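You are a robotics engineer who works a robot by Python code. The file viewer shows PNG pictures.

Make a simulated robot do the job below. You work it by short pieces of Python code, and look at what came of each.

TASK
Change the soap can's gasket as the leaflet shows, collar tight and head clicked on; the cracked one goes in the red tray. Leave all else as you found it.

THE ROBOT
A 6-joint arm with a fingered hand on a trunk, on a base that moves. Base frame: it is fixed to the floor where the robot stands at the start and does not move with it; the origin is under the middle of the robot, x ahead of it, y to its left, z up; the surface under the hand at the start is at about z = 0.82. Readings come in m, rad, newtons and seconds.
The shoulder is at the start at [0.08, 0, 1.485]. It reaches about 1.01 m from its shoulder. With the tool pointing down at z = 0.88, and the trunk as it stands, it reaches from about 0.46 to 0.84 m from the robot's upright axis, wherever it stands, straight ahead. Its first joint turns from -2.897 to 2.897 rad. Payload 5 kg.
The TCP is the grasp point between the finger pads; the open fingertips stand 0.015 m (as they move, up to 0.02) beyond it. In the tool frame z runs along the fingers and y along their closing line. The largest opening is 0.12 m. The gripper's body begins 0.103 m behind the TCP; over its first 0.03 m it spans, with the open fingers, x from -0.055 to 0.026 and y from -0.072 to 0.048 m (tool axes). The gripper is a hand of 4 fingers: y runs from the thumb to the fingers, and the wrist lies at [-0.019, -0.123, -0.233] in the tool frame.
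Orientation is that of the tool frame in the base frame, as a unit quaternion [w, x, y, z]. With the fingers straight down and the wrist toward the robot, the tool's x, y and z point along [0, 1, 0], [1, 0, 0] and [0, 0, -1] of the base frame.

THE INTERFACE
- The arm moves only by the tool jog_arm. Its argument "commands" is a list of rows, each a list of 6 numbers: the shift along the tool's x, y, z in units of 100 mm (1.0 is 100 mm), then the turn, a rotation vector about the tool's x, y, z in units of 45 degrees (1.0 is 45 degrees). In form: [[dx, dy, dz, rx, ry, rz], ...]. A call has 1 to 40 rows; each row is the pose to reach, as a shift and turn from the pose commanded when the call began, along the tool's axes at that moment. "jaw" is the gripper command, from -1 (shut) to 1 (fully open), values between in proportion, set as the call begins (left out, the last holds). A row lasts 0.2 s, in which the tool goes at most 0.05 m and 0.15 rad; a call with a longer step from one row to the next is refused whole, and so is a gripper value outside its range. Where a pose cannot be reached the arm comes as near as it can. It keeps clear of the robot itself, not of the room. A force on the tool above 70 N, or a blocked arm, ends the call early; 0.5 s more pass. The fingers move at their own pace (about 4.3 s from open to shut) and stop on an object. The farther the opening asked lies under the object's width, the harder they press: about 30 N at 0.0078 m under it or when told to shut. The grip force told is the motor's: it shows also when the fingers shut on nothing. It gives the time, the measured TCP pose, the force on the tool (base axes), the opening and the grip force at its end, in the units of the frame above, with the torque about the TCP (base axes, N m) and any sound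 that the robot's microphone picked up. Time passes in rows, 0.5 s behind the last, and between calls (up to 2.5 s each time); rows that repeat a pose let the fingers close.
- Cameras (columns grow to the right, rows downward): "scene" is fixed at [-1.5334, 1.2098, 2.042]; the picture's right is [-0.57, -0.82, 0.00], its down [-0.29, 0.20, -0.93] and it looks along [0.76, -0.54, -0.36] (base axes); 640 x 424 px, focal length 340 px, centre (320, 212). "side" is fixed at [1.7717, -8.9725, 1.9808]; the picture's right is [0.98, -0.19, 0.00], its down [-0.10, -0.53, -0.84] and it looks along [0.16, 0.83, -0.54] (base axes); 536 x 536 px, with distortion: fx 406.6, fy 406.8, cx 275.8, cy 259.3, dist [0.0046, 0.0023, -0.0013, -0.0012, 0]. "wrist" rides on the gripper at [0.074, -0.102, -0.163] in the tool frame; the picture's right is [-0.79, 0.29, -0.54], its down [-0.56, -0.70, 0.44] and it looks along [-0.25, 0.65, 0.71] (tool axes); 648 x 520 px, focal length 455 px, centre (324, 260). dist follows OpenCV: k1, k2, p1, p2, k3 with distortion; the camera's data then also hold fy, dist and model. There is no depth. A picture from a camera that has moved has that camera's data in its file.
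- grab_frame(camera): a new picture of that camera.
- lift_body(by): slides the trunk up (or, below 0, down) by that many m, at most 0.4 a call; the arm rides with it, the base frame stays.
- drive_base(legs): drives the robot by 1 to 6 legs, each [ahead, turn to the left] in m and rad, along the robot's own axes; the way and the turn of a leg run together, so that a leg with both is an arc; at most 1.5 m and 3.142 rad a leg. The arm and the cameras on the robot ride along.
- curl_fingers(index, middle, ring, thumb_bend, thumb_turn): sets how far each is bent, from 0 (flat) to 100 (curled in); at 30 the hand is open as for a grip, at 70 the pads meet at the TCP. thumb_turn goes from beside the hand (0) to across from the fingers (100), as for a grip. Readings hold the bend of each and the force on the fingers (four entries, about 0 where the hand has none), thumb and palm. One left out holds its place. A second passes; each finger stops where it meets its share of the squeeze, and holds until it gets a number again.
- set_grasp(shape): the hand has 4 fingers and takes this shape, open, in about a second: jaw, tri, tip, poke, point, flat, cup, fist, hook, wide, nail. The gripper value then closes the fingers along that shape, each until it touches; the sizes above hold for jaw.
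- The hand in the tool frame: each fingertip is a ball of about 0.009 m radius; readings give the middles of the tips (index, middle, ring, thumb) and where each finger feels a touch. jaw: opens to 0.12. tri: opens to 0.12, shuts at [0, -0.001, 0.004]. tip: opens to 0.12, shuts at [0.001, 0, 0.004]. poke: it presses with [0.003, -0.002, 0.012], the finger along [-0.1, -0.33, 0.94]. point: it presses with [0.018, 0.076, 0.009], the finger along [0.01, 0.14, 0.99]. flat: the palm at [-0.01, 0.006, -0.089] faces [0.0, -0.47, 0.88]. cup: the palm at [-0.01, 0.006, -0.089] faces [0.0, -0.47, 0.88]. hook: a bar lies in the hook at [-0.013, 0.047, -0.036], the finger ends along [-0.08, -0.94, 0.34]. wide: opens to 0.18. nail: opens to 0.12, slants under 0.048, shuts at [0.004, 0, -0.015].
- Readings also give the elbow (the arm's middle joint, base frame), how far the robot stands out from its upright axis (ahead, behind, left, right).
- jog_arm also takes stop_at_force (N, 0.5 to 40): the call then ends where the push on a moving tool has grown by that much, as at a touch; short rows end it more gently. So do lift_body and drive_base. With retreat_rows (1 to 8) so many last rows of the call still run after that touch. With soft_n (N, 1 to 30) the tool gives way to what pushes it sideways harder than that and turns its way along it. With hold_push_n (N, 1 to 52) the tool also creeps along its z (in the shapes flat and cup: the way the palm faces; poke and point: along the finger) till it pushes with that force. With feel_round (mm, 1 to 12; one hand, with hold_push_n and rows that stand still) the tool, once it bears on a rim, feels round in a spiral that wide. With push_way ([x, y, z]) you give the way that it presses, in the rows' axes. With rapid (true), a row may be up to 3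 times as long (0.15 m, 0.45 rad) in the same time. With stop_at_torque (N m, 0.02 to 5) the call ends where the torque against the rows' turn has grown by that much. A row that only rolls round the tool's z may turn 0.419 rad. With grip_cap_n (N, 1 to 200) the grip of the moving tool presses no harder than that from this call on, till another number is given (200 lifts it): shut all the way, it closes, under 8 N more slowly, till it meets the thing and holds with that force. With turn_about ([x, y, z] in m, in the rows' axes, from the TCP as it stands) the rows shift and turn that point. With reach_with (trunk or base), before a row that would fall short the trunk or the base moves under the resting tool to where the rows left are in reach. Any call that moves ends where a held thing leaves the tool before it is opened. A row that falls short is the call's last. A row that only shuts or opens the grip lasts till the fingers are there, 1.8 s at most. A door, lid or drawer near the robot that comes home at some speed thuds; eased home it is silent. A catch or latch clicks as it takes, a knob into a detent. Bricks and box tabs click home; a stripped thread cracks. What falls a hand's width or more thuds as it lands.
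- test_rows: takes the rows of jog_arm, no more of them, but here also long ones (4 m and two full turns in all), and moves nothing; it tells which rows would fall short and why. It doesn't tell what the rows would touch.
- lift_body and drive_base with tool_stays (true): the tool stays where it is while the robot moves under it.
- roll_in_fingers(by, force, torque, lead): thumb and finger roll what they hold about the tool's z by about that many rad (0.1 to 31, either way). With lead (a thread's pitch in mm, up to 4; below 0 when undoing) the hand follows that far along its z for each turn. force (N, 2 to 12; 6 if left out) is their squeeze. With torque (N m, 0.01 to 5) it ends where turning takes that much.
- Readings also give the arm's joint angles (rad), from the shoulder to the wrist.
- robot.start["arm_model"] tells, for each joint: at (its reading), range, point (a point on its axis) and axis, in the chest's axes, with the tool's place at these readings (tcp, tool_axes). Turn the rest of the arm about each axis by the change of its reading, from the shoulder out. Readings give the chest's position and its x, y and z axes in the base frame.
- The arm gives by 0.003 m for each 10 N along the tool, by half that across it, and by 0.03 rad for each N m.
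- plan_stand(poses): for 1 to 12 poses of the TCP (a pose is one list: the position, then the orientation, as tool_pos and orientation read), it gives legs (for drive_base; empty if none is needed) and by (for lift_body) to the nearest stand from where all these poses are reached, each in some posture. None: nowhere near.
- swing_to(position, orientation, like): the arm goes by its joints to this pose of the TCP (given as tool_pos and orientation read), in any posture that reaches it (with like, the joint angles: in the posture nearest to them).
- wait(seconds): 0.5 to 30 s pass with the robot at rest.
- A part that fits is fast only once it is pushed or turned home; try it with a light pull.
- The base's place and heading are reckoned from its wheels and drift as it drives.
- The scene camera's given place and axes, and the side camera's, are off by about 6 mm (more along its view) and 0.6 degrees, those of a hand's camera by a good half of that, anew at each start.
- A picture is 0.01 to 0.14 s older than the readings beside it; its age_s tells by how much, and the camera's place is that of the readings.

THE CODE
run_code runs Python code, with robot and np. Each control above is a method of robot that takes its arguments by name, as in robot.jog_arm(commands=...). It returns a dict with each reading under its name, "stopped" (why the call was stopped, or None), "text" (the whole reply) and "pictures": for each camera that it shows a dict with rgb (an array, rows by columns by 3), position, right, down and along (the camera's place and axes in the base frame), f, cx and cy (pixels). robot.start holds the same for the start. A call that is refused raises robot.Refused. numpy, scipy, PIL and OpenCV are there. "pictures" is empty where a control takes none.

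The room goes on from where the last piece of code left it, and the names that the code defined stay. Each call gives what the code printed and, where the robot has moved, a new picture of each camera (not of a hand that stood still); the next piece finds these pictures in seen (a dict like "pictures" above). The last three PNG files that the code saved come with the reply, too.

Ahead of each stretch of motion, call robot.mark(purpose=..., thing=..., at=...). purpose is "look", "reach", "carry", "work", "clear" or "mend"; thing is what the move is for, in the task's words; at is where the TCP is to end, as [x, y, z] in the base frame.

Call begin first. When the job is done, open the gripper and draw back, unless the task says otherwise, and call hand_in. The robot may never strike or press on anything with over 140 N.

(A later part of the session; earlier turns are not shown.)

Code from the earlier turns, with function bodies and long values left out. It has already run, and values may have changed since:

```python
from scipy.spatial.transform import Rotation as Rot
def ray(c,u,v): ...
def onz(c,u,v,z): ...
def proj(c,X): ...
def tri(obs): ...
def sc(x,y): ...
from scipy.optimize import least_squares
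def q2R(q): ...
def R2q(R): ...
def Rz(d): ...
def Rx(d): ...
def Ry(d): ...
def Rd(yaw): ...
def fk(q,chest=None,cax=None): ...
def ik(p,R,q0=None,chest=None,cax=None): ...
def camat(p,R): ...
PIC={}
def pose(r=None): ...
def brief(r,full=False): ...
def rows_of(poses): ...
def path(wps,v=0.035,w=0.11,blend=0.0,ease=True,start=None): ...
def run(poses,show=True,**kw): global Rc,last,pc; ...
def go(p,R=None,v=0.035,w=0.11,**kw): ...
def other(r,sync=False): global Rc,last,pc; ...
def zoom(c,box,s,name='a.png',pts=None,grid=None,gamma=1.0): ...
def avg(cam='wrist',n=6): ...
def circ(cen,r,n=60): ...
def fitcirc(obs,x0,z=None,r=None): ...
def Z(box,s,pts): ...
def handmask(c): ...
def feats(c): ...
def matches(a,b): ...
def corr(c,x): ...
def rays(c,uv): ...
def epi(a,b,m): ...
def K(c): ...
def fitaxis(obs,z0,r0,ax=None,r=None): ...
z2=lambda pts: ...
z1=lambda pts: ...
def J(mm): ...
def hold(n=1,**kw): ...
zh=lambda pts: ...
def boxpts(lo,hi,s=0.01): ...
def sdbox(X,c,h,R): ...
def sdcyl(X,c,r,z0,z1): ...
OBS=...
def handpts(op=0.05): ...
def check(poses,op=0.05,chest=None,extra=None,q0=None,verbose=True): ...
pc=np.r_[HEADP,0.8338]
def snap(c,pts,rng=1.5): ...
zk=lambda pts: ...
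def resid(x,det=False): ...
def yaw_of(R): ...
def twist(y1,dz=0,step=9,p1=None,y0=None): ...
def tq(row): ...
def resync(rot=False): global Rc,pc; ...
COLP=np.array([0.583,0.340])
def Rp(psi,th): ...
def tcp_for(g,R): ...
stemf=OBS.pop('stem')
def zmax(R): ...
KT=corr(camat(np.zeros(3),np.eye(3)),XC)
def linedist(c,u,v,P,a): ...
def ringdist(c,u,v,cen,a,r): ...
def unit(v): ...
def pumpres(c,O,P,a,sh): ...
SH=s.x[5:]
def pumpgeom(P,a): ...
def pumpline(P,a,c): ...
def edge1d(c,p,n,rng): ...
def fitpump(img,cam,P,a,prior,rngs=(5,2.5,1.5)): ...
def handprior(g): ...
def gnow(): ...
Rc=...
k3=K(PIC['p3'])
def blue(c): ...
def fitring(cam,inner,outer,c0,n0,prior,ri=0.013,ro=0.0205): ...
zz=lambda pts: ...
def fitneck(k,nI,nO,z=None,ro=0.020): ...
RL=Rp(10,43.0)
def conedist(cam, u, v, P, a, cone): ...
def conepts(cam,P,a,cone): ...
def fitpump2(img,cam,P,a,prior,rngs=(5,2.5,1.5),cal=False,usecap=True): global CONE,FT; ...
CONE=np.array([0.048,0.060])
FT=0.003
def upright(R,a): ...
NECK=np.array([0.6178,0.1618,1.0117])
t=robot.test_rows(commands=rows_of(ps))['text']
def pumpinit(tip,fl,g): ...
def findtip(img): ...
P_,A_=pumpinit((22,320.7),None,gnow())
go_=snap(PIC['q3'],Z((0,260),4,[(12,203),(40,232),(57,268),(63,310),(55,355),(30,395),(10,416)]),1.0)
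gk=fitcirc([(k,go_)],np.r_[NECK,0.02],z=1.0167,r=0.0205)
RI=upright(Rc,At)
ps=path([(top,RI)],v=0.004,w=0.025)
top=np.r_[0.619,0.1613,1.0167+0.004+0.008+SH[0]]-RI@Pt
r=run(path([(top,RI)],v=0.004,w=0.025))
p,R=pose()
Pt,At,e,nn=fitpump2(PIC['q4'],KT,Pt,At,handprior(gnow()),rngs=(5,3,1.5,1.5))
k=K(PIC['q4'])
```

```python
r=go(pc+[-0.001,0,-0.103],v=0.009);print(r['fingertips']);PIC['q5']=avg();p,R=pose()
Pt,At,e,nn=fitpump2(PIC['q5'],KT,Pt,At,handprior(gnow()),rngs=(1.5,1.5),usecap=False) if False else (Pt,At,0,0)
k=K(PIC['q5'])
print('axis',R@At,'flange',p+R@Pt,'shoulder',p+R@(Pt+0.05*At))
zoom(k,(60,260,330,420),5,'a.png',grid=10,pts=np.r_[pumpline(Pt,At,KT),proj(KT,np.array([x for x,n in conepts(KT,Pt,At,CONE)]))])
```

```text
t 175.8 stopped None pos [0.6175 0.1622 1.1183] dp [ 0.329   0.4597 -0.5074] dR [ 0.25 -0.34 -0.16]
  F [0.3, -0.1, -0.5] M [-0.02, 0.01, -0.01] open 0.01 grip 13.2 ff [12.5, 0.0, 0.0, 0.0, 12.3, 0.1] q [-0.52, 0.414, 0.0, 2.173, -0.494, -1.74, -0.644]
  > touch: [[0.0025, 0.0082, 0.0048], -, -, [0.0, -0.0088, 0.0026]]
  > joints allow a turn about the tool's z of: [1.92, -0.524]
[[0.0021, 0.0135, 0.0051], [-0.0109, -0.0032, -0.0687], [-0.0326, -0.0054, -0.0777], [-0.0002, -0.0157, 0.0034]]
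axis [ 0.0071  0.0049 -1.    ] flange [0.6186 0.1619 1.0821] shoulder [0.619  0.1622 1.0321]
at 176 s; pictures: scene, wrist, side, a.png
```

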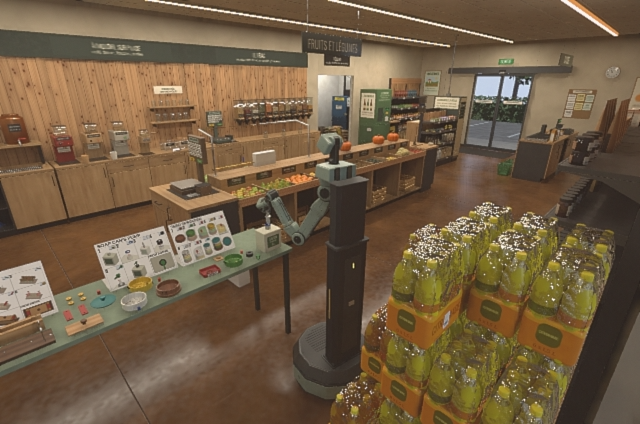

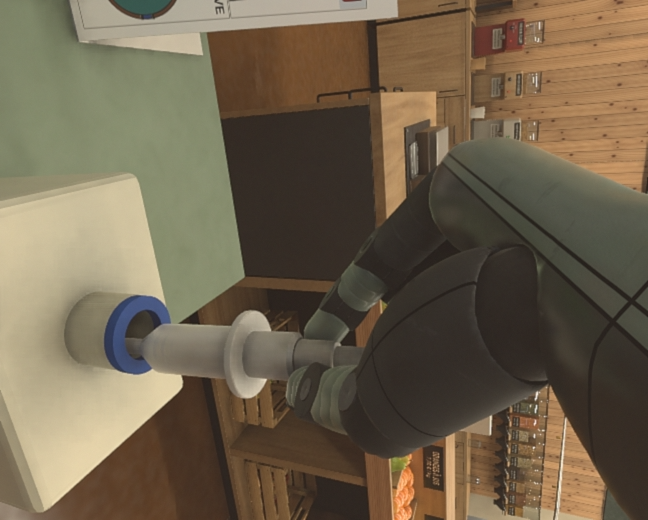

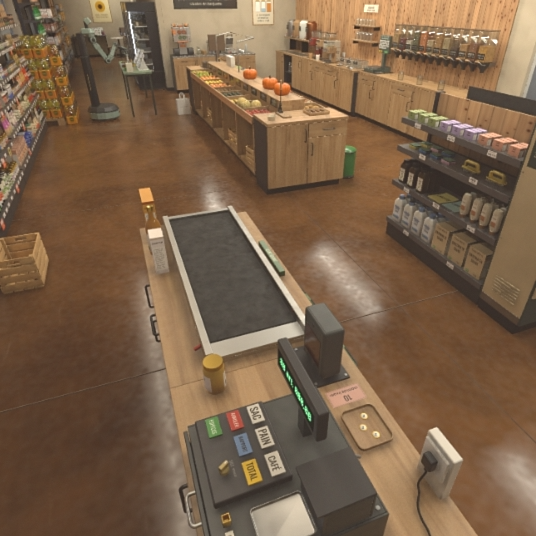

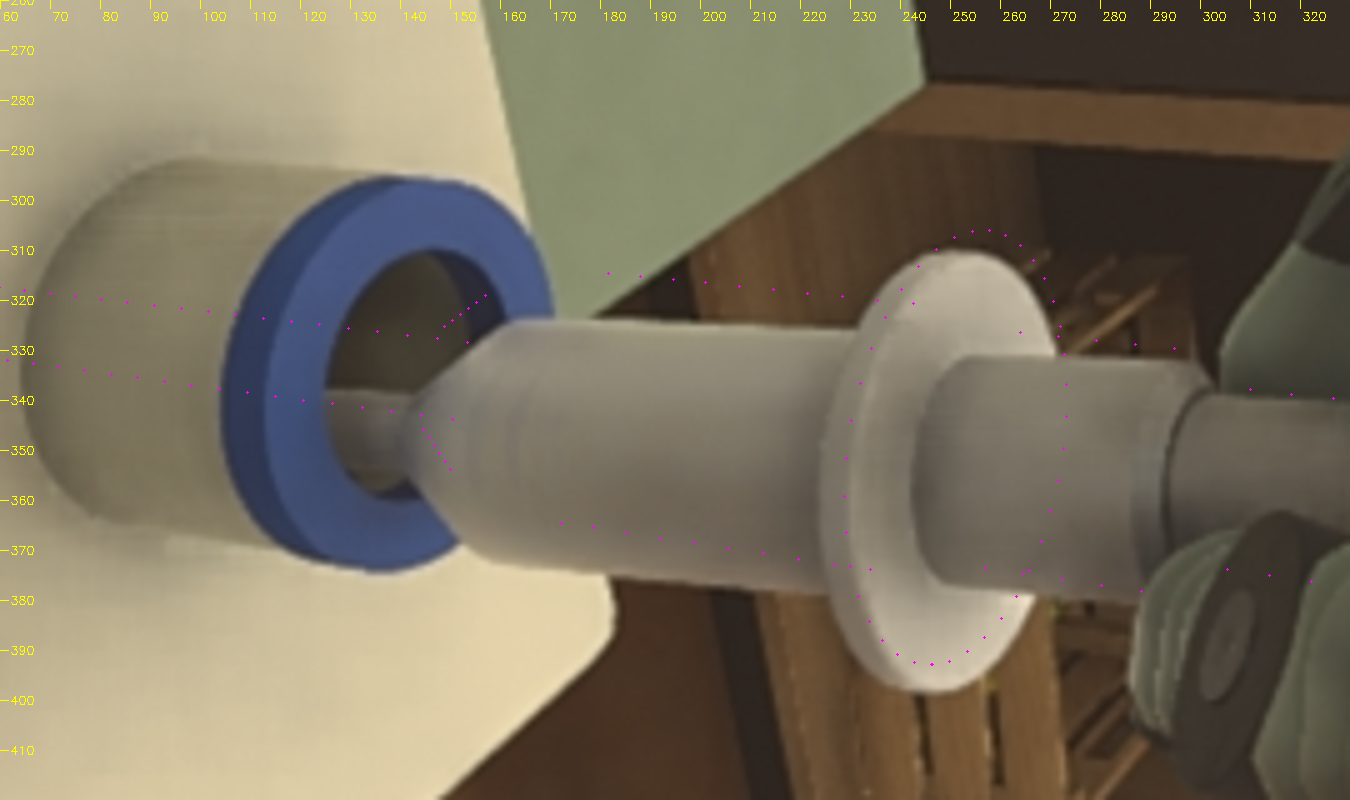

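```python
def fitpump3(img,P,a,prior,rngs=(5,2.5,1.5),tube=(0.067,0.072),body=(0.014,0.042),cone=True):
    cam=KT
    for rng in rngs:
        n=unit(np.cross(a,P-cam['position']));e=np.cross(a,n)
        if e@(P-cam['position'])<0:e=-e
        O=dict(body=[],tube=[],flange=[],cone=[],fl2=[],upper=[])
        def add(name,X,N):
            p=proj(cam,X);q,g=edge1d(img,p,unit(proj(cam,X+1e-4*N)-p),rng)
            if g>6:O[name].append(tuple(q))
        for name,rg,rr,m in(('body',body,SH[1],8),('tube',tube,SH[2],3),('upper',(-0.017,-0.011),SH[3],3)):
            if rg is None: continue
            for s_ in np.linspace(*rg,m):
                for sg in(1,-1): add(name,P+s_*a+sg*rr*n,sg*n)
        for t in np.radians([5,15,25,35,45,135,145,155,165,175]):
            N=np.cos(t)*n+np.sin(t)*e;add('flange',P+0.02*N,N-0.7*a*np.sin(t))
        for t in np.radians([-10,-20,-30,-40,-140,-150,-160,-170]):
            N=np.cos(t)*n+np.sin(t)*e;add('fl2',P+FT*a+0.02*N,N-0.7*a*np.sin(t))
        if cone:
            for X,N in conepts(cam,P,a,CONE): add('cone',X,N)
        def f(x):
            aa=unit(a+x[3]*n+x[4]*e);PP=P+x[:3]
            return np.r_[pumpres(cam,O,PP,aa,SH),[conedist(cam,u,v,PP,aa,CONE)*1000 for u,v in O['cone']],[ringdist(cam,u,v,PP+FT*aa,aa,0.02)*0.5 for u,v in O['fl2']],prior(PP,aa)]
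        s=least_squares(f,np.zeros(5),x_scale=1e-3,loss='soft_l1',f_scale=0.2)
        P=P+s.x[:3];a=unit(a+s.x[3]*n+s.x[4]*e)
    return P,a,round(float(np.sqrt(np.mean(s.fun**2))),3),{k:len(v) for k,v in O.items()}
P_,A_=pumpinit((17,341),None,gnow());p,R=pose()
Pt,At,e,nn=fitpump3(PIC['q5'],P_,A_,handprior(gnow()),rngs=(4,2.5,1.5,1.5));print(Pt,At,e,nn,'axis',R@At,'flange',p+R@Pt,'shoulder',p+R@(Pt+0.05*At))
k=K(PIC['q5']);zz=lambda pts:snap(PIC['q5'],Z((60,260),5,pts),1.0)
gi=zz([(435,249),(385,268),(345,315),(325,380),(332,445),(360,487),(395,501),(480,270),(500,310)]);go_=zz([(440,178),(500,200),(540,255),(552,305),(440,555),(385,572)])
print(fitneck(k,gi,go_,ro=0.0205)[0]);gk=fitneck(k,gi,go_,z=1.0167,ro=0.0205);print(gk)
zoom(k,(60,260,330,420),5,'a.png',grid=10,pts=np.r_[pumpline(Pt,At,KT),proj(KT,np.array([x for x,n in conepts(KT,Pt,At,CONE)]))])
```

```text
[ 0.0216 -0.0012  0.0285] [ 0.642  -0.0539  0.7648] 0.148 {'body': 16, 'tube': 6, 'flange': 10, 'cone': 12, 'fl2': 8, 'upper': 6} axis [-0.0285 -0.0403 -0.9988] flange [0.6181 0.1597 1.0826] shoulder [0.6166 0.1577 1.0327]
[0.6187 0.1631 1.0168]
(array([0.6187, 0.1631, 1.0167]), array([ 0.02,  0.04,  0.01,  0.12,  0.17,  0.12,  0.1 ,  0.13,  0.2 , -0.29, -0.12,  0.1 ,  0.13, -0.2 , -0.12]))
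at 176 s; pictures: a.png
```

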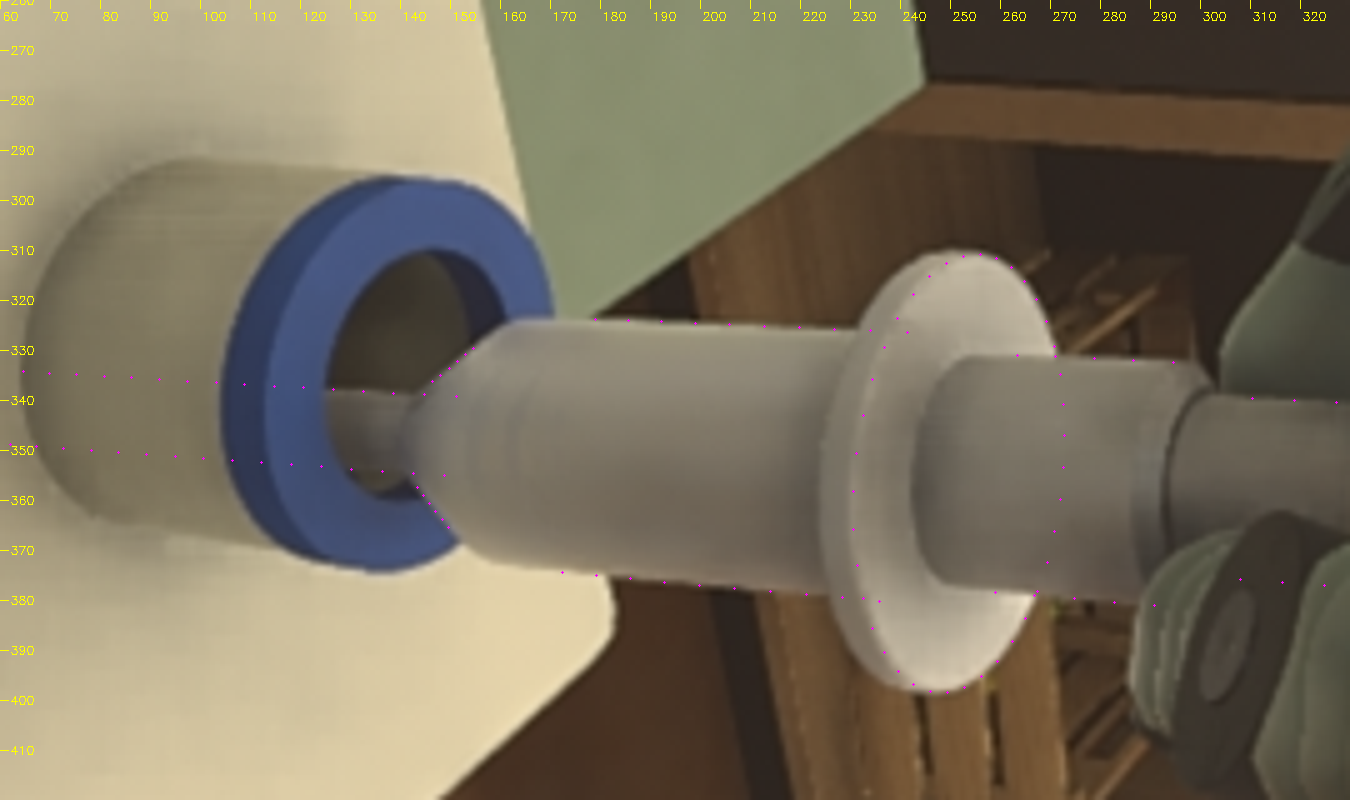

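```python
p,R=pose();dR=upright(R,At)@R.T;Rn=dR@Rc
sh=Pt+0.05*At;want=np.r_[gk[0][:2],1.0167+0.007]
pn=pc+(want-(p+R@sh))+(Rc@sh-Rn@sh);print(pn-pc)
r=run(path([(pn,Rn)],v=0.0025,w=0.013));print(r['fingertips']);PIC['q6']=avg();p,R=pose()
Pt,At,e,nn=fitpump3(PIC['q6'],Pt,At,handprior(gnow()),rngs=(2.5,1.5,1.5),tube=None,body=(0.014,0.034));print(Pt,At,e,nn,'axis',R@At,'flange',p+R@Pt,'shoulder',p+R@(Pt+0.05*At))
k=K(PIC['q6']);c_=np.r_[(p+R@(Pt+0.05*At))[:2],1.0167]
zoom(k,(60,260,330,420),5,'a.png',grid=10,pts=np.r_[pumpline(Pt,At,KT),proj(k,circ(c_,0.0205)),proj(k,circ(c_,0.013))])
```

```text
[-0.0004  0.002  -0.0089]
t 177.2 stopped None pos [0.6175 0.1629 1.1093] dp [ 0.6841 -0.8163 -0.6475] dR [-0.15  0.02 -0.07]
  F [0.4, -0.1, 0.3] M [0.04, -0.01, -0.02] open 0.01 grip 13.5 ff [12.3, 0.0, 0.1, 0.0, 12.3, 0.0] q [-0.517, 0.379, 0.0, 2.187, -0.476, -1.695, -0.602]
  > touch: [[0.0018, 0.008, 0.0056], -, -, [0.0001, -0.0081, 0.0044]]
  > joints allow a turn about the tool's z of: [1.92, -0.524]
[[0.0021, 0.0135, 0.0051], [-0.0109, -0.0032, -0.0687], [-0.0326, -0.0054, -0.0777], [-0.0002, -0.0157, 0.0034]]
[ 0.0219 -0.0017  0.0282] [ 0.6481 -0.0675  0.7585] 0.142 {'body': 16, 'tube': 0, 'flange': 10, 'cone': 12, 'fl2': 8, 'upper': 6} axis [-0.0222 -0.0078 -0.9997] flange [0.6183 0.1616 1.0736] shoulder [0.6172 0.1612 1.0236]
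at 177 s; pictures: scene, wrist, side, a.png
```

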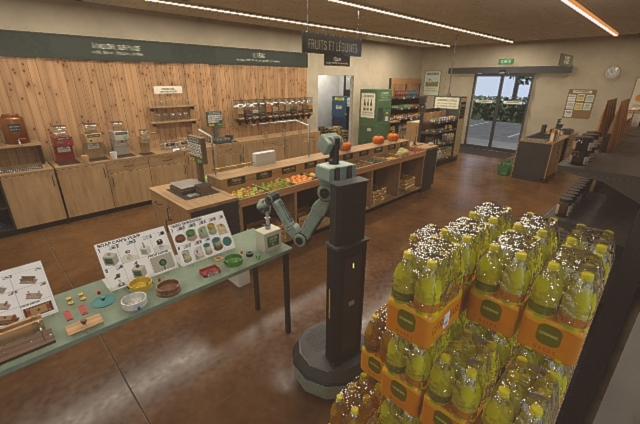

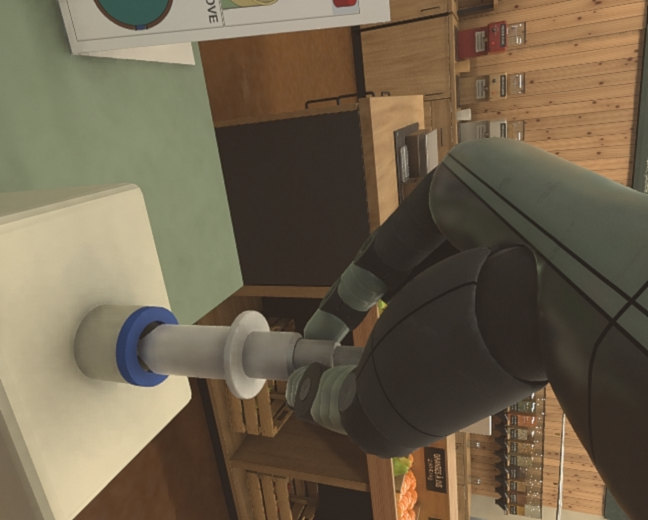

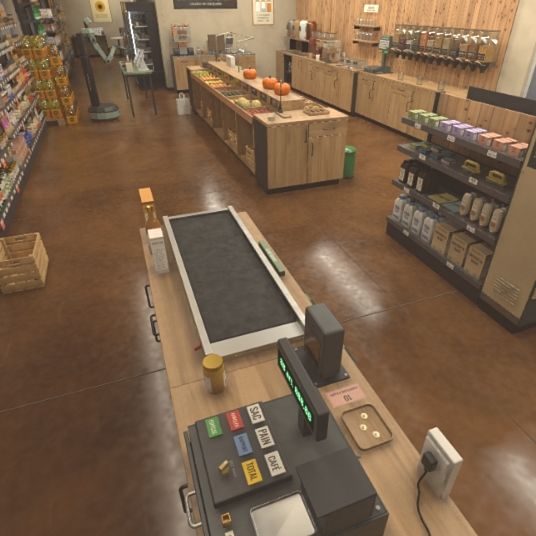

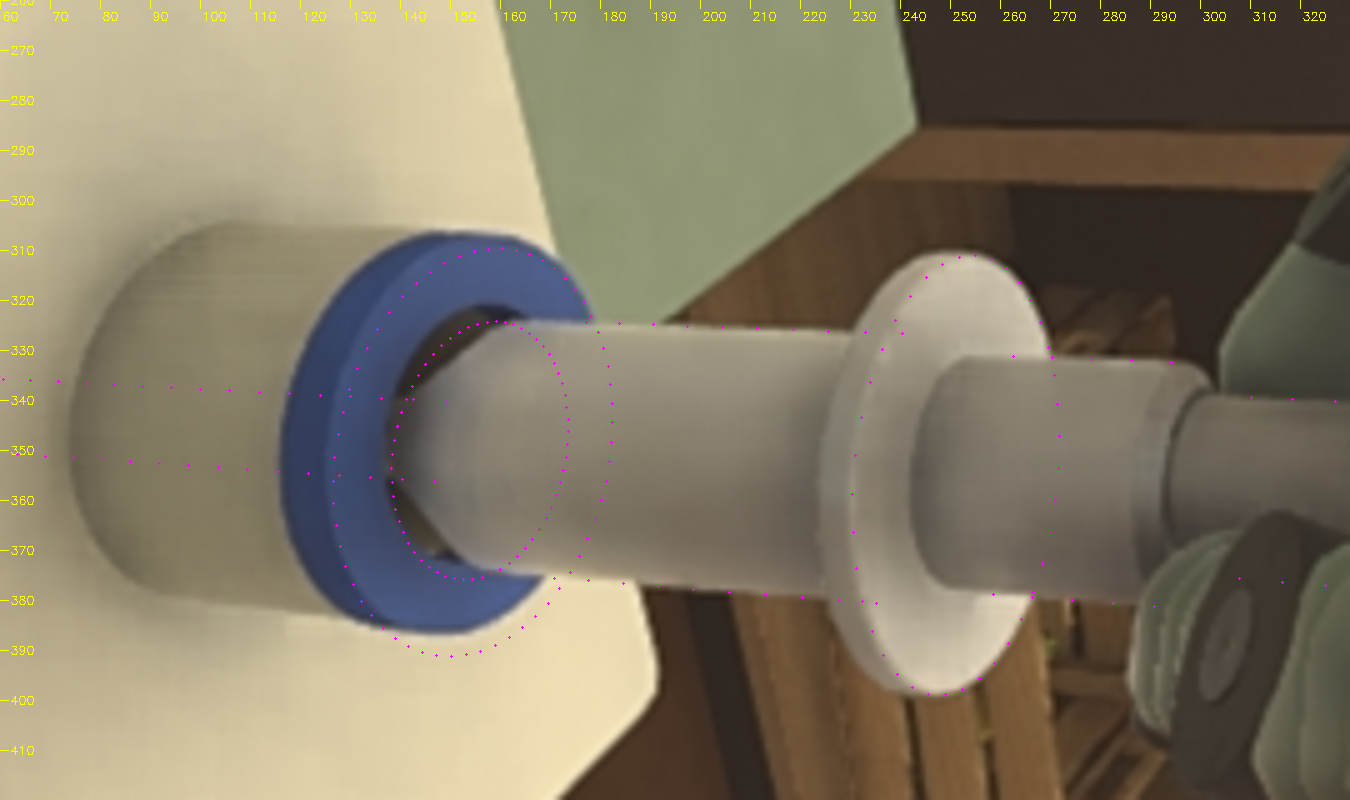

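```python
keep=(pc.copy(),Rc.copy())
d=np.array([0.0,0.0019,0])
ps=[(pc+d*0.6,Rc),(pc+d+[0,0,-0.001],Rc)]+[(pc+d+[0,0,-z],Rc) for z in np.arange(0.003,0.0235,0.002)]
r=run(ps,stop_at_force=3);print(r['fingertips'])
if r['stopped']: resync();Rc=keep[1]
PIC['q7']=avg();p,R=pose();print('flange',p+R@Pt)
zoom(PIC['q7'],(60,260,330,420),5,'a.png',grid=10,pts=pumpline(Pt,At,KT))
```

```text
t 180.1 stopped None pos [0.6157 0.1652 1.0871] dp [-1.1159 -0.4163  0.1525] dR [-0.15  0.02 -0.07]
  F [0.8, -0.4, -1.2] M [0.0, 0.01, -0.03] open 0.0096 grip 13.2 ff [12.6, 0.0, 0.1, 0.1, 12.6, 0.1] q [-0.52, 0.335, 0.0, 2.166, -0.476, -1.637, -0.571]
  > touch: [[0.0017, 0.0079, 0.0047], -, -, [0.0016, -0.0086, 0.0045]]
  > joints allow a turn about the tool's z of: [1.92, -0.698]
[[0.0021, 0.0135, 0.0051], [-0.0109, -0.0032, -0.0687], [-0.0326, -0.0054, -0.0777], [-0.0002, -0.0157, 0.0034]]
flange [0.6165 0.1639 1.0514]
at 180 s; pictures: scene, wrist, side, a.png
```

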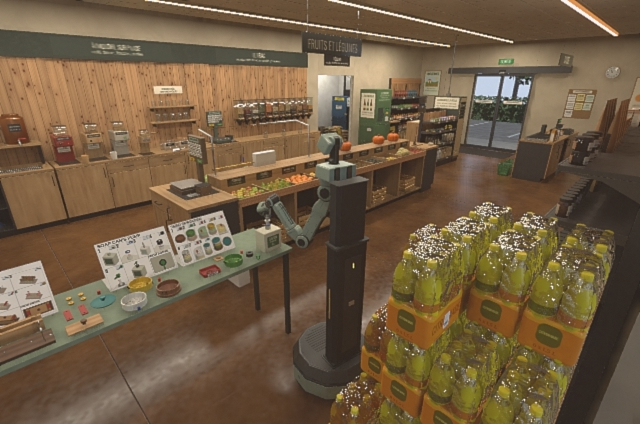

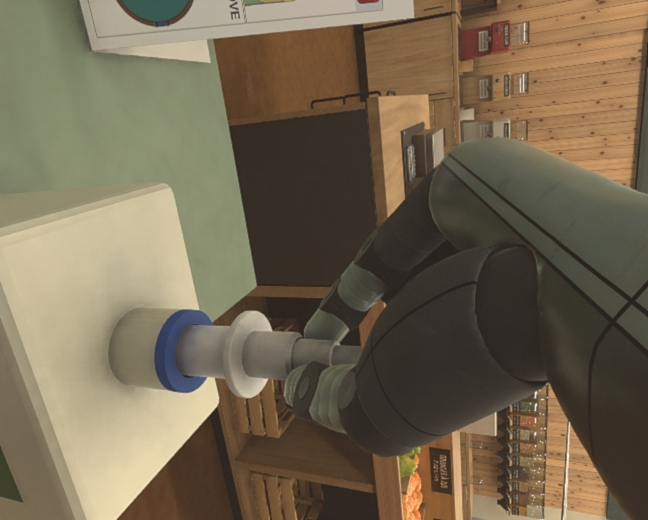

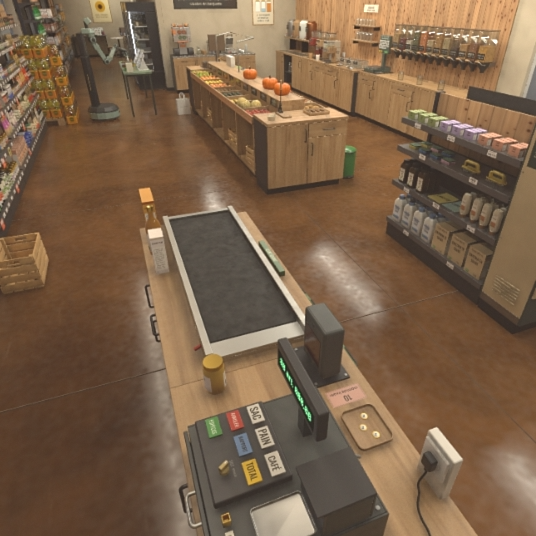

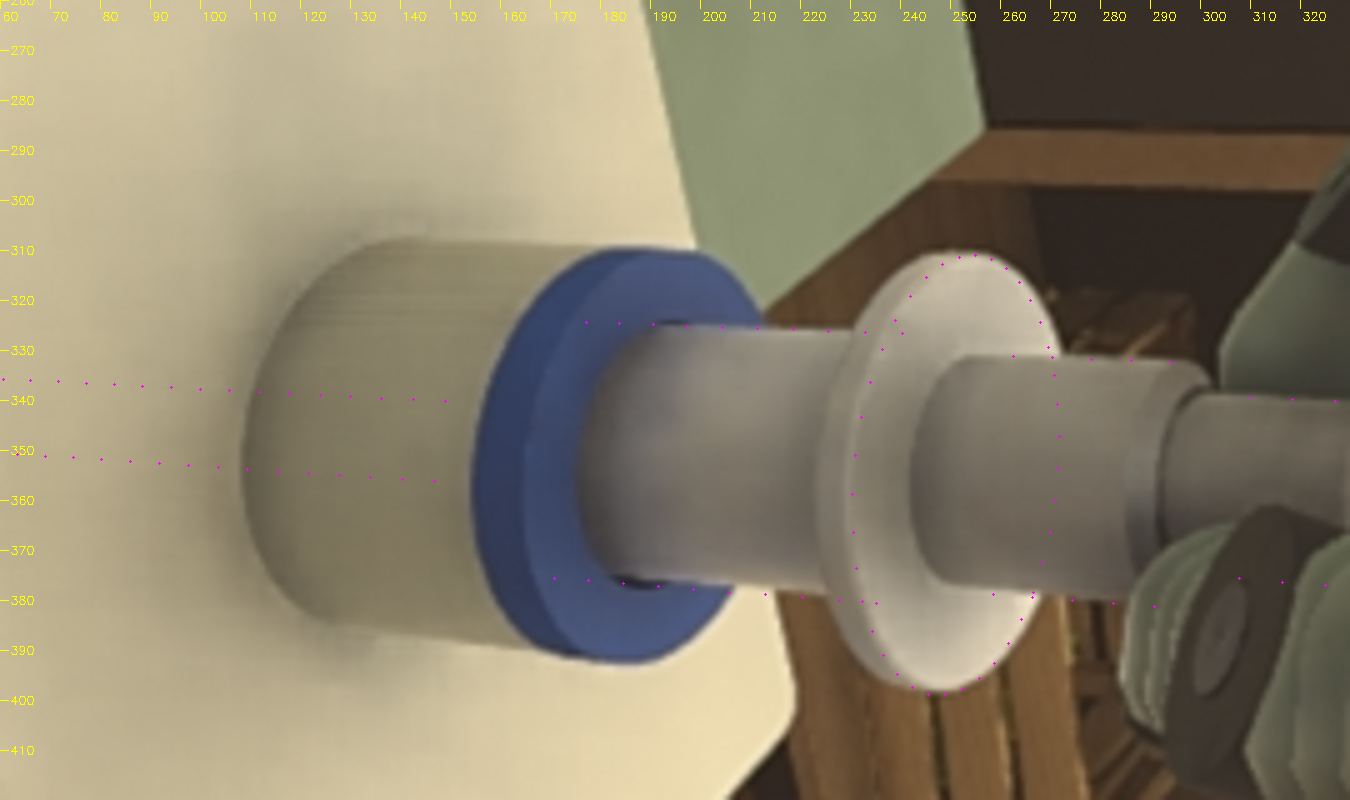

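```python
keep=(pc.copy(),Rc.copy())
d=np.array([0.0008,-0.0004,0])
ps=[(pc+d*min(1,z/0.015)+[0,0,-z],Rc) for z in np.r_[np.arange(0.004,0.025,0.004),np.arange(0.026,0.0375,0.0015)]]
r=run(ps,stop_at_force=3);print(r['fingertips'])
if r['stopped']: resync();Rc=keep[1]
PIC['q8']=avg();p,R=pose();print('flange',p+R@Pt)
zoom(PIC['q8'],(140,260,390,430),5,'a.png',grid=10)
```

```text
t 183.2 stopped stopped in row 13: the force on the tool changed by as much as was asked; the commanded pose now lies on the row's line, as far along as the tool got pos [0.618  0.1658 1.0576] dp [0. 0. 0.] dR [0. 0. 0.]
  F [1.1, -1.0, 1.3] M [-0.02, -0.03, 0.01] open 0.0096 grip 12.5 ff [12.7, 0.0, 0.0, 0.1, 12.7, 0.0] q [-0.518, 0.279, 0.0, 2.128, -0.473, -1.553, -0.531]
  > touch: [[0.0016, 0.0083, 0.0051], -, -, [-0.0006, -0.0076, 0.0046]]
  > joints allow a turn about the tool's z of: [1.92, -0.873]
  > stopped in row 13: the force on the tool changed by as much as was asked; the commanded pose now lies on the row's line, as far along as the tool got
[[0.0021, 0.0135, 0.0051], [-0.0109, -0.0032, -0.0687], [-0.0326, -0.0054, -0.0777], [-0.0002, -0.0157, 0.0034]]
flange [0.6188 0.1645 1.0219]
at 183 s; pictures: scene, wrist, side, a.png
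```

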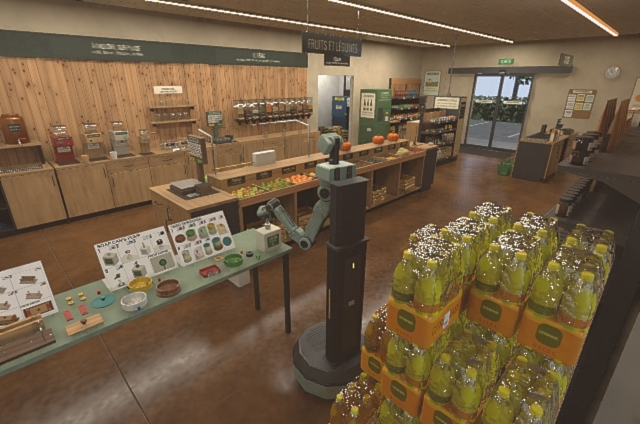

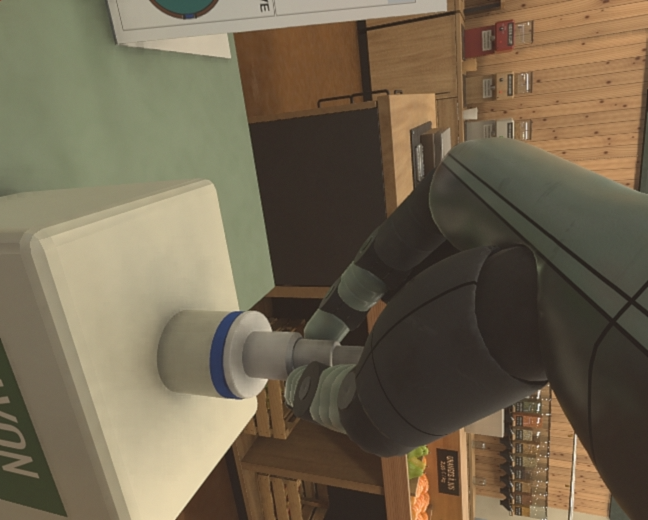

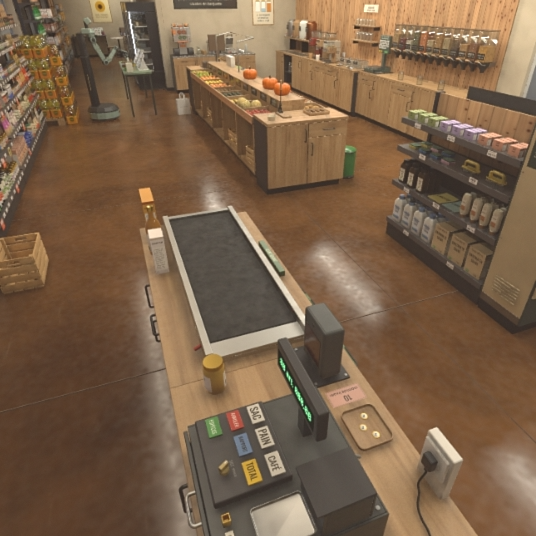

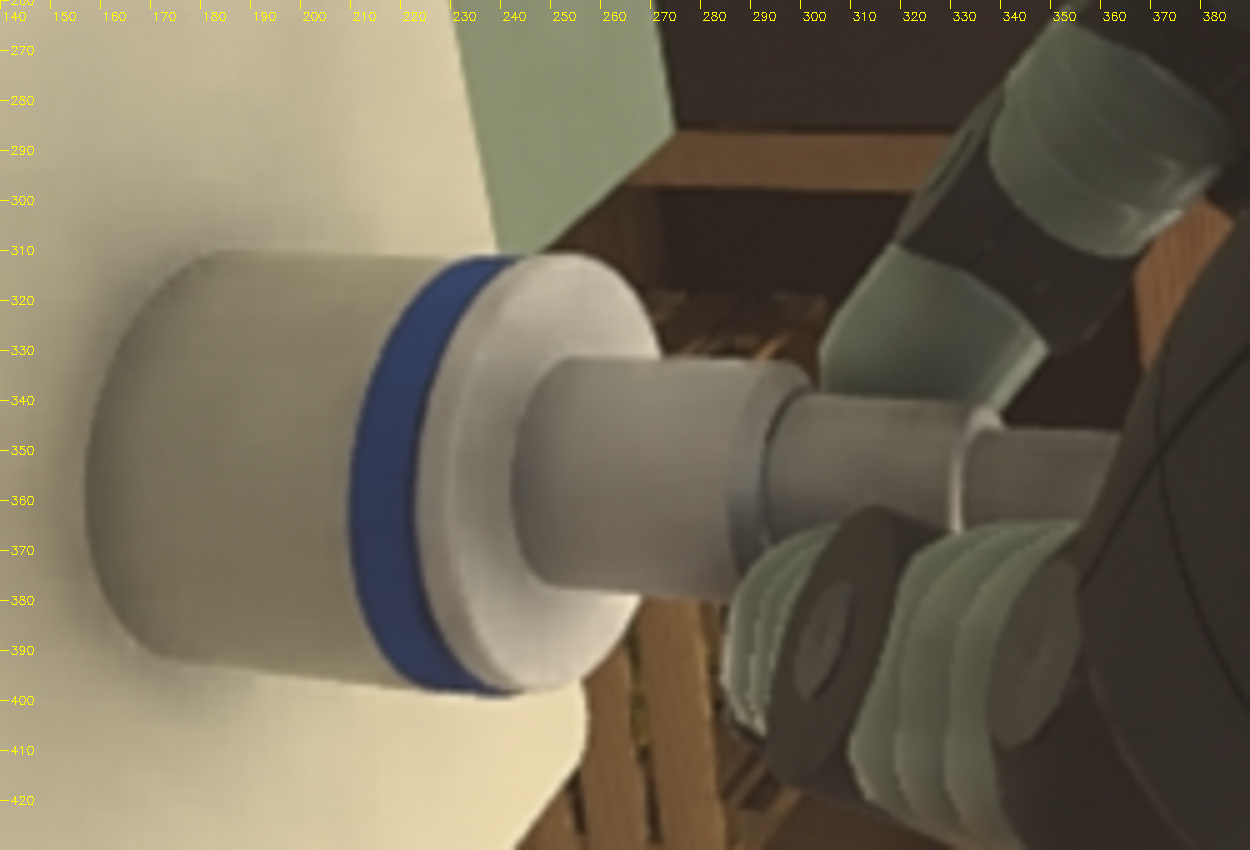

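```python
robot.mark(purpose='clear',thing="the pump",at=(pc-0.06*Rc[:,2]).tolist())
r=hold(3,jaw=J(40),show=False)
r=go(pc-0.06*Rc[:,2],v=0.015,jaw=J(70));PIC['q9']=avg()
zoom(PIC['q9'],(110,290,360,450),5,'a.png',grid=10)
OBS['stem']=stemf
kk=K(PIC['k_on_table']);hole=snap(PIC['k_on_table'],[(231,385),(243,390),(249,404),(245,418),(233,424),(219,417),(214,403),(219,390)],2)
kc=fitcirc([(kk,hole)],[0.583,0.34,0.849,0.012],z=0.8487);print(kc)
RK=Rd(0)
ps=path([([0.58,0.32,1.08],Rp(12,-18)),(np.r_[COLP,0.96],RK),(np.r_[COLP,0.875],RK)],blend=1.5)
check(ps,0.1);t=robot.test_rows(commands=rows_of(ps))['text'];print(t)
if t.startswith('every'):
    robot.mark(purpose='reach',thing="the collar",at=[0.583,0.34,0.839])
    r=other(robot.set_grasp(shape='tri'))
    r=run(ps,jaw=J(66));PIC['m0']=avg();k=K(PIC['m0'])
    zoom(k,(200,290,370,450),6,'b.png',grid=10,pts=np.r_[proj(k,circ(kc[0][:3],0.0264)),proj(k,circ(kc[0][:3],kc[0][3]))])
```

```text
t 186.7 stopped None pos [0.5934 0.1954 1.1019] dp [-0.2848 -0.1825 -0.1162] dR [-0.12 -0.   -0.16]
  F [-0.1, -0.2, 0.1] M [-0.01, 0.01, -0.03] open 0.0677 grip 0.1 ff [0.0, 0.1, 0.1, 0.0, 0.0, 0.0] q [-0.614, 0.358, 0.0, 2.189, -0.55, -1.703, -0.546]
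  > joints allow a turn about the tool's z of: [1.745, -0.524]
(array([0.5832, 0.3386, 0.8487, 0.0113]), 0.089)
n 13 ik err 0.0 qmin [-0.74  0.32  0.    1.61 -0.61 -1.86 -0.49] qmax [-0.63  0.54  0.    2.16 -0.4  -1.43  0.65] maxstep 0.13
   {('hand', 'can'): (0.035, 12), ('hand', 'peg'): (0.024, 12), ('hand', 'head'): (0.023, 12), ('hand', 'collar'): (0.03, 12), ('hand', 'table'): (0.038, 12)}
every row is in reach
fingertips at the last pose, as now bent (base frame): [[0.627, 0.34, 0.87], [0.579, 0.329, 0.931], [0.574, 0.307, 0.94], [0.538, 0.34, 0.872]]
t 187.6 stopped None pos [0.5937 0.1953 1.1018] dp [ 0.0152 -0.2825 -0.2162] dR [-0.1   0.11 -0.08]
  F [0.9, -0.1, -0.5] M [0.02, -0.02, 0.02] open 0.109 grip 0.0 ff [0.0, 0.0, 0.1, 0.0, 0.1, 0.0] q [-0.614, 0.358, 0.0, 2.187, -0.55, -1.703, -0.545]
t 190.8 stopped None pos [0.5826 0.3405 0.8767] dp [-0.4  0.5  1.7] dR [ 0.    0.16 -0.32]
  F [-0.5, -0.7, 0.1] M [0.03, 0.01, 0.0] open 0.0666 grip 0.1 ff [0.0, 0.1, 0.0, 0.1, 0.0, 0.0] q [-0.703, 0.328, 0.0, 1.614, -0.405, -1.438, 0.656]
  > joints allow a turn about the tool's z of: [1.745, -2.618]
at 191 s; pictures: scene, wrist, side, a.png, b.png
```

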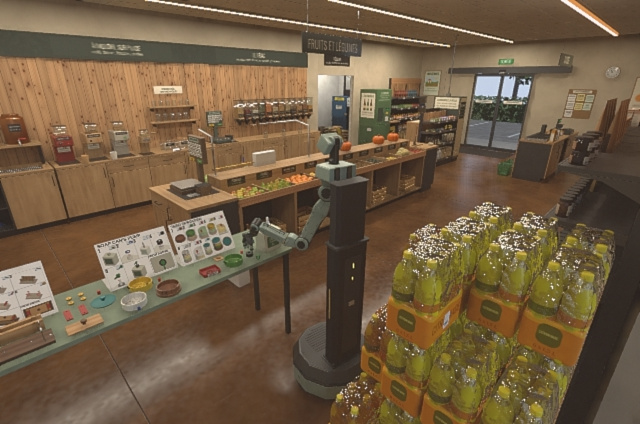

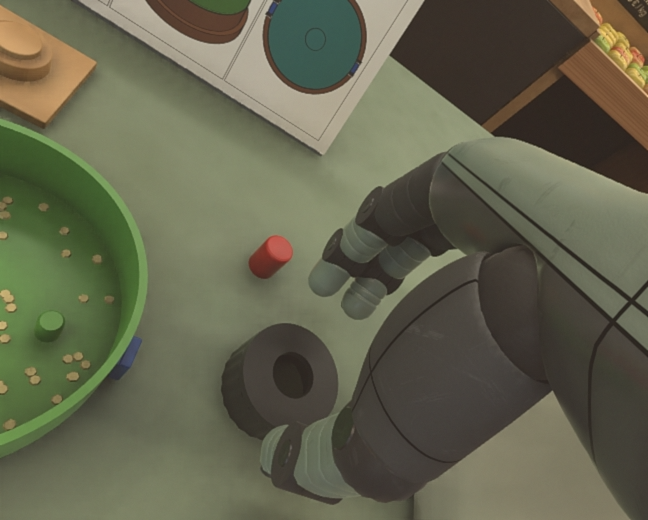

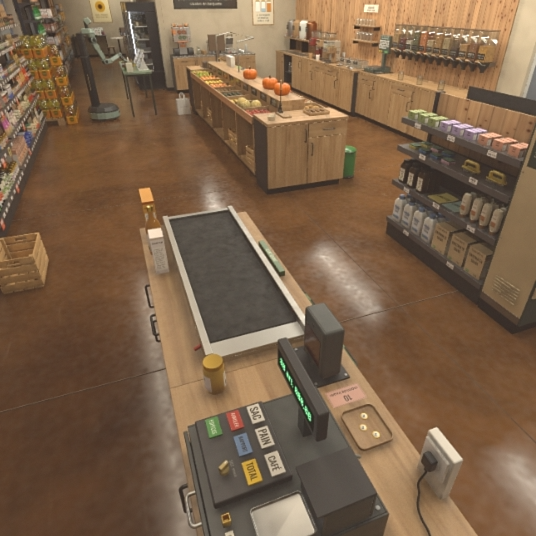

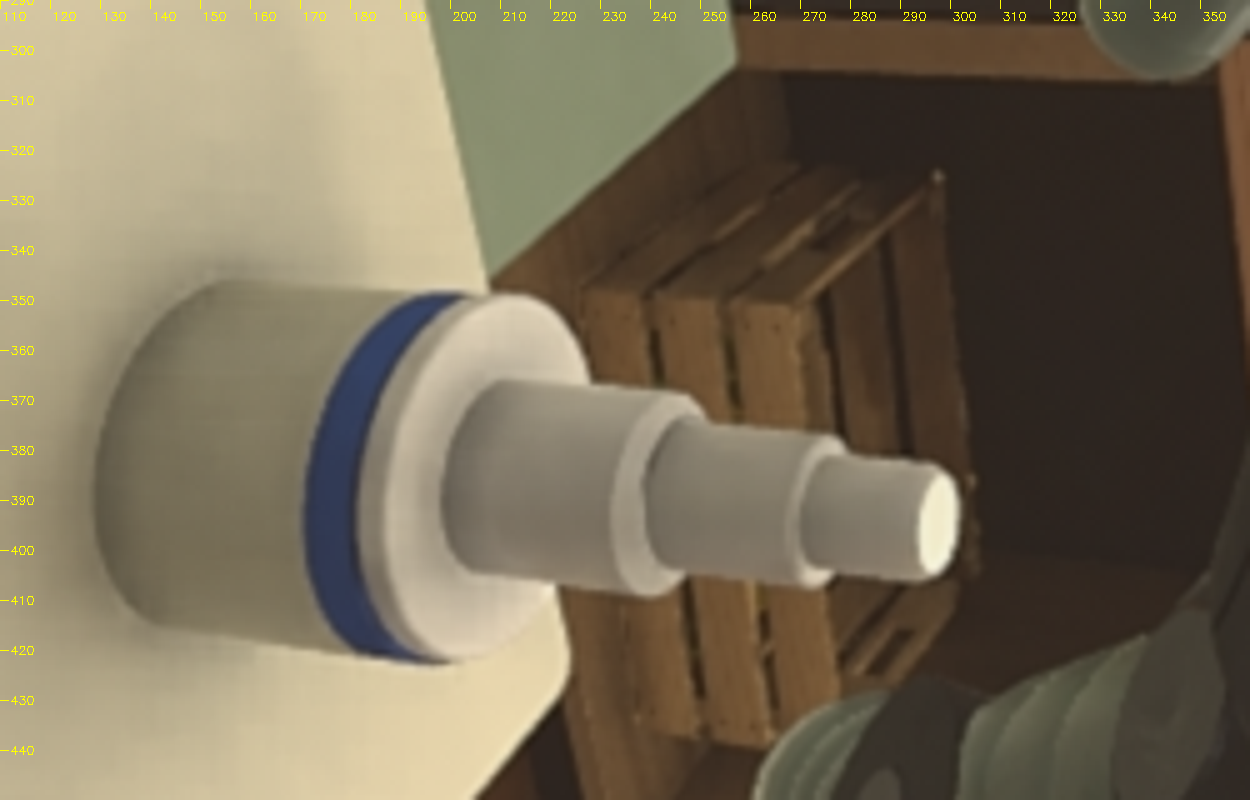

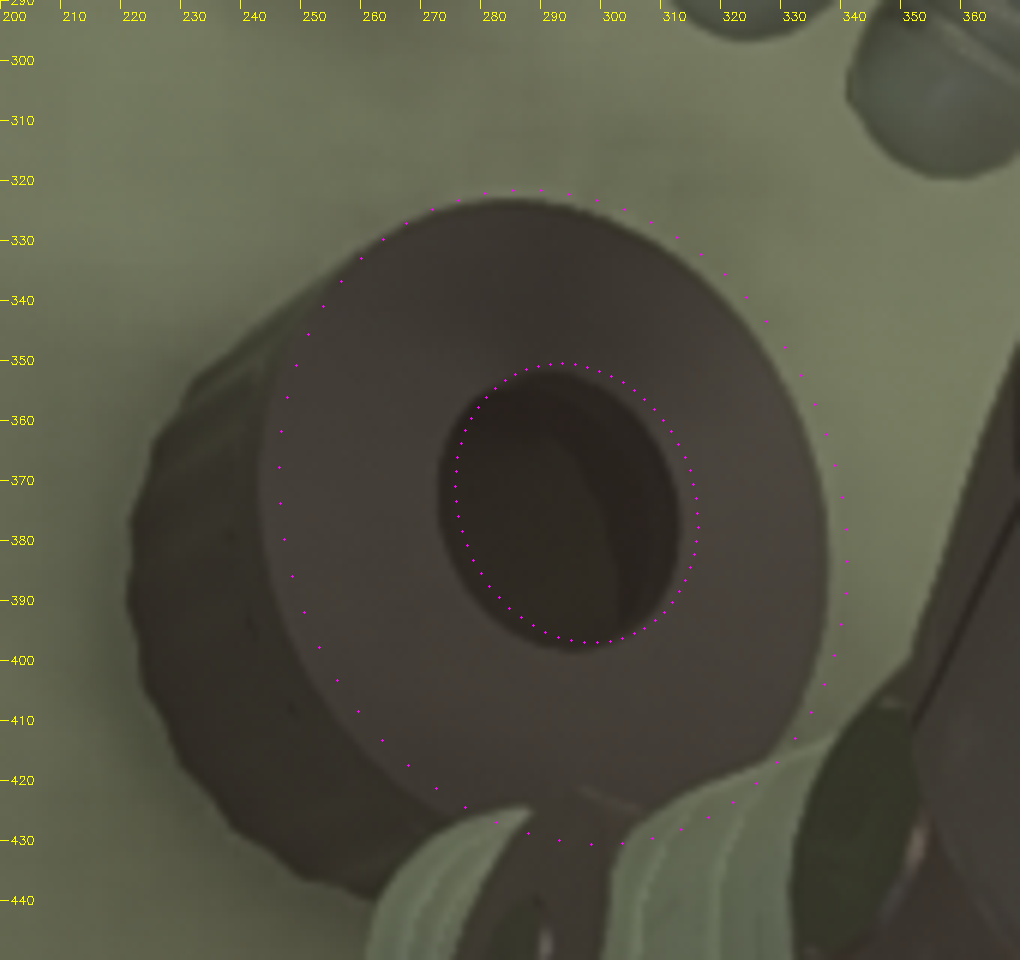

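```python
r=go([0.583,0.3395,0.838],v=0.01)
r=hold(1,jaw=-1,grip_cap_n=18);print(r['fingertips']);PIC['m1']=avg()
robot.mark(purpose='carry',thing="the collar",at=[0.619,0.1625,1.024])
keep=pc.copy()
r=other(robot.lift_body(by=0.16));resync(True);print(pc,keep,r['chest position'],r['fingertips']);PIC['m2']=avg()
for n,f in(('m1','a.png'),('m2','b.png'),('k11','c.png')): zoom(PIC[n],(240,275,400,435),5,f,grid=10)
```

```text
t 192.4 stopped None pos [0.5836 0.34   0.8383] dp [0.6 0.5 0.3] dR [-0.08  0.08 -0.32]
  F [0.0, -0.2, 0.4] M [0.04, 0.01, -0.03] open 0.0666 grip 0.1 ff [0.0, 0.0, 0.1, 0.0, 0.0, 0.0] q [-0.7, 0.307, 0.0, 1.532, -0.41, -1.34, 0.696]
  > joints allow a turn about the tool's z of: [1.571, -2.443]
t 194.1 stopped None pos [0.5835 0.34   0.8384] dp [0.5 0.5 0.4] dR [-0.08  0.08 -0.32]
  F [-0.3, 0.1, -1.0] M [0.02, -0.01, -0.02] open 0.0427 grip 18.2 ff [8.7, 7.6, 0.0, 0.1, 17.0, 0.0] q [-0.7, 0.307, 0.0, 1.532, -0.41, -1.34, 0.696]
  > mean force: [-0.04, -0.06, 0.11]
  > touch: [[0.0091, 0.0239, 0.0043], [-0.0089, 0.0249, 0.0036], -, [-0.001, -0.0269, 0.0042]]
  > joints allow a turn about the tool's z of: [1.571, -2.443]
[[0.0107, 0.0306, 0.0041], [-0.0119, 0.031, 0.0041], [-0.0324, -0.0082, -0.0718], [0.0002, -0.0339, 0.0044]]
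t 196.6 stopped None pos [0.5826 0.3402 0.998 ] dp [ -0.4   0.7 160. ] dR [-0.08  0.08 -0.24]
  F [-0.2, 0.7, -0.7] M [0.02, -0.03, -0.01] open 0.0429 grip 18.2 ff [8.8, 7.6, 0.1, 0.0, 17.0, 0.0] q [-0.7, 0.307, 0.0, 1.532, -0.412, -1.34, 0.696]
  > touch: [[0.0091, 0.0249, 0.005], [-0.0086, 0.0253, 0.0039], -, [-0.0008, -0.0276, 0.0041]]
[0.583 0.34  0.999] [0.583  0.3395 0.838 ] [0.0008, 0.0006, 1.5537] [[0.0107, 0.0306, 0.0041], [-0.0117, 0.0309, 0.0036], [-0.0326, -0.0053, -0.0789], [0.0002, -0.0339, 0.0044]]
at 197 s; pictures: scene, wrist, side, a.png, b.png, c.png
```

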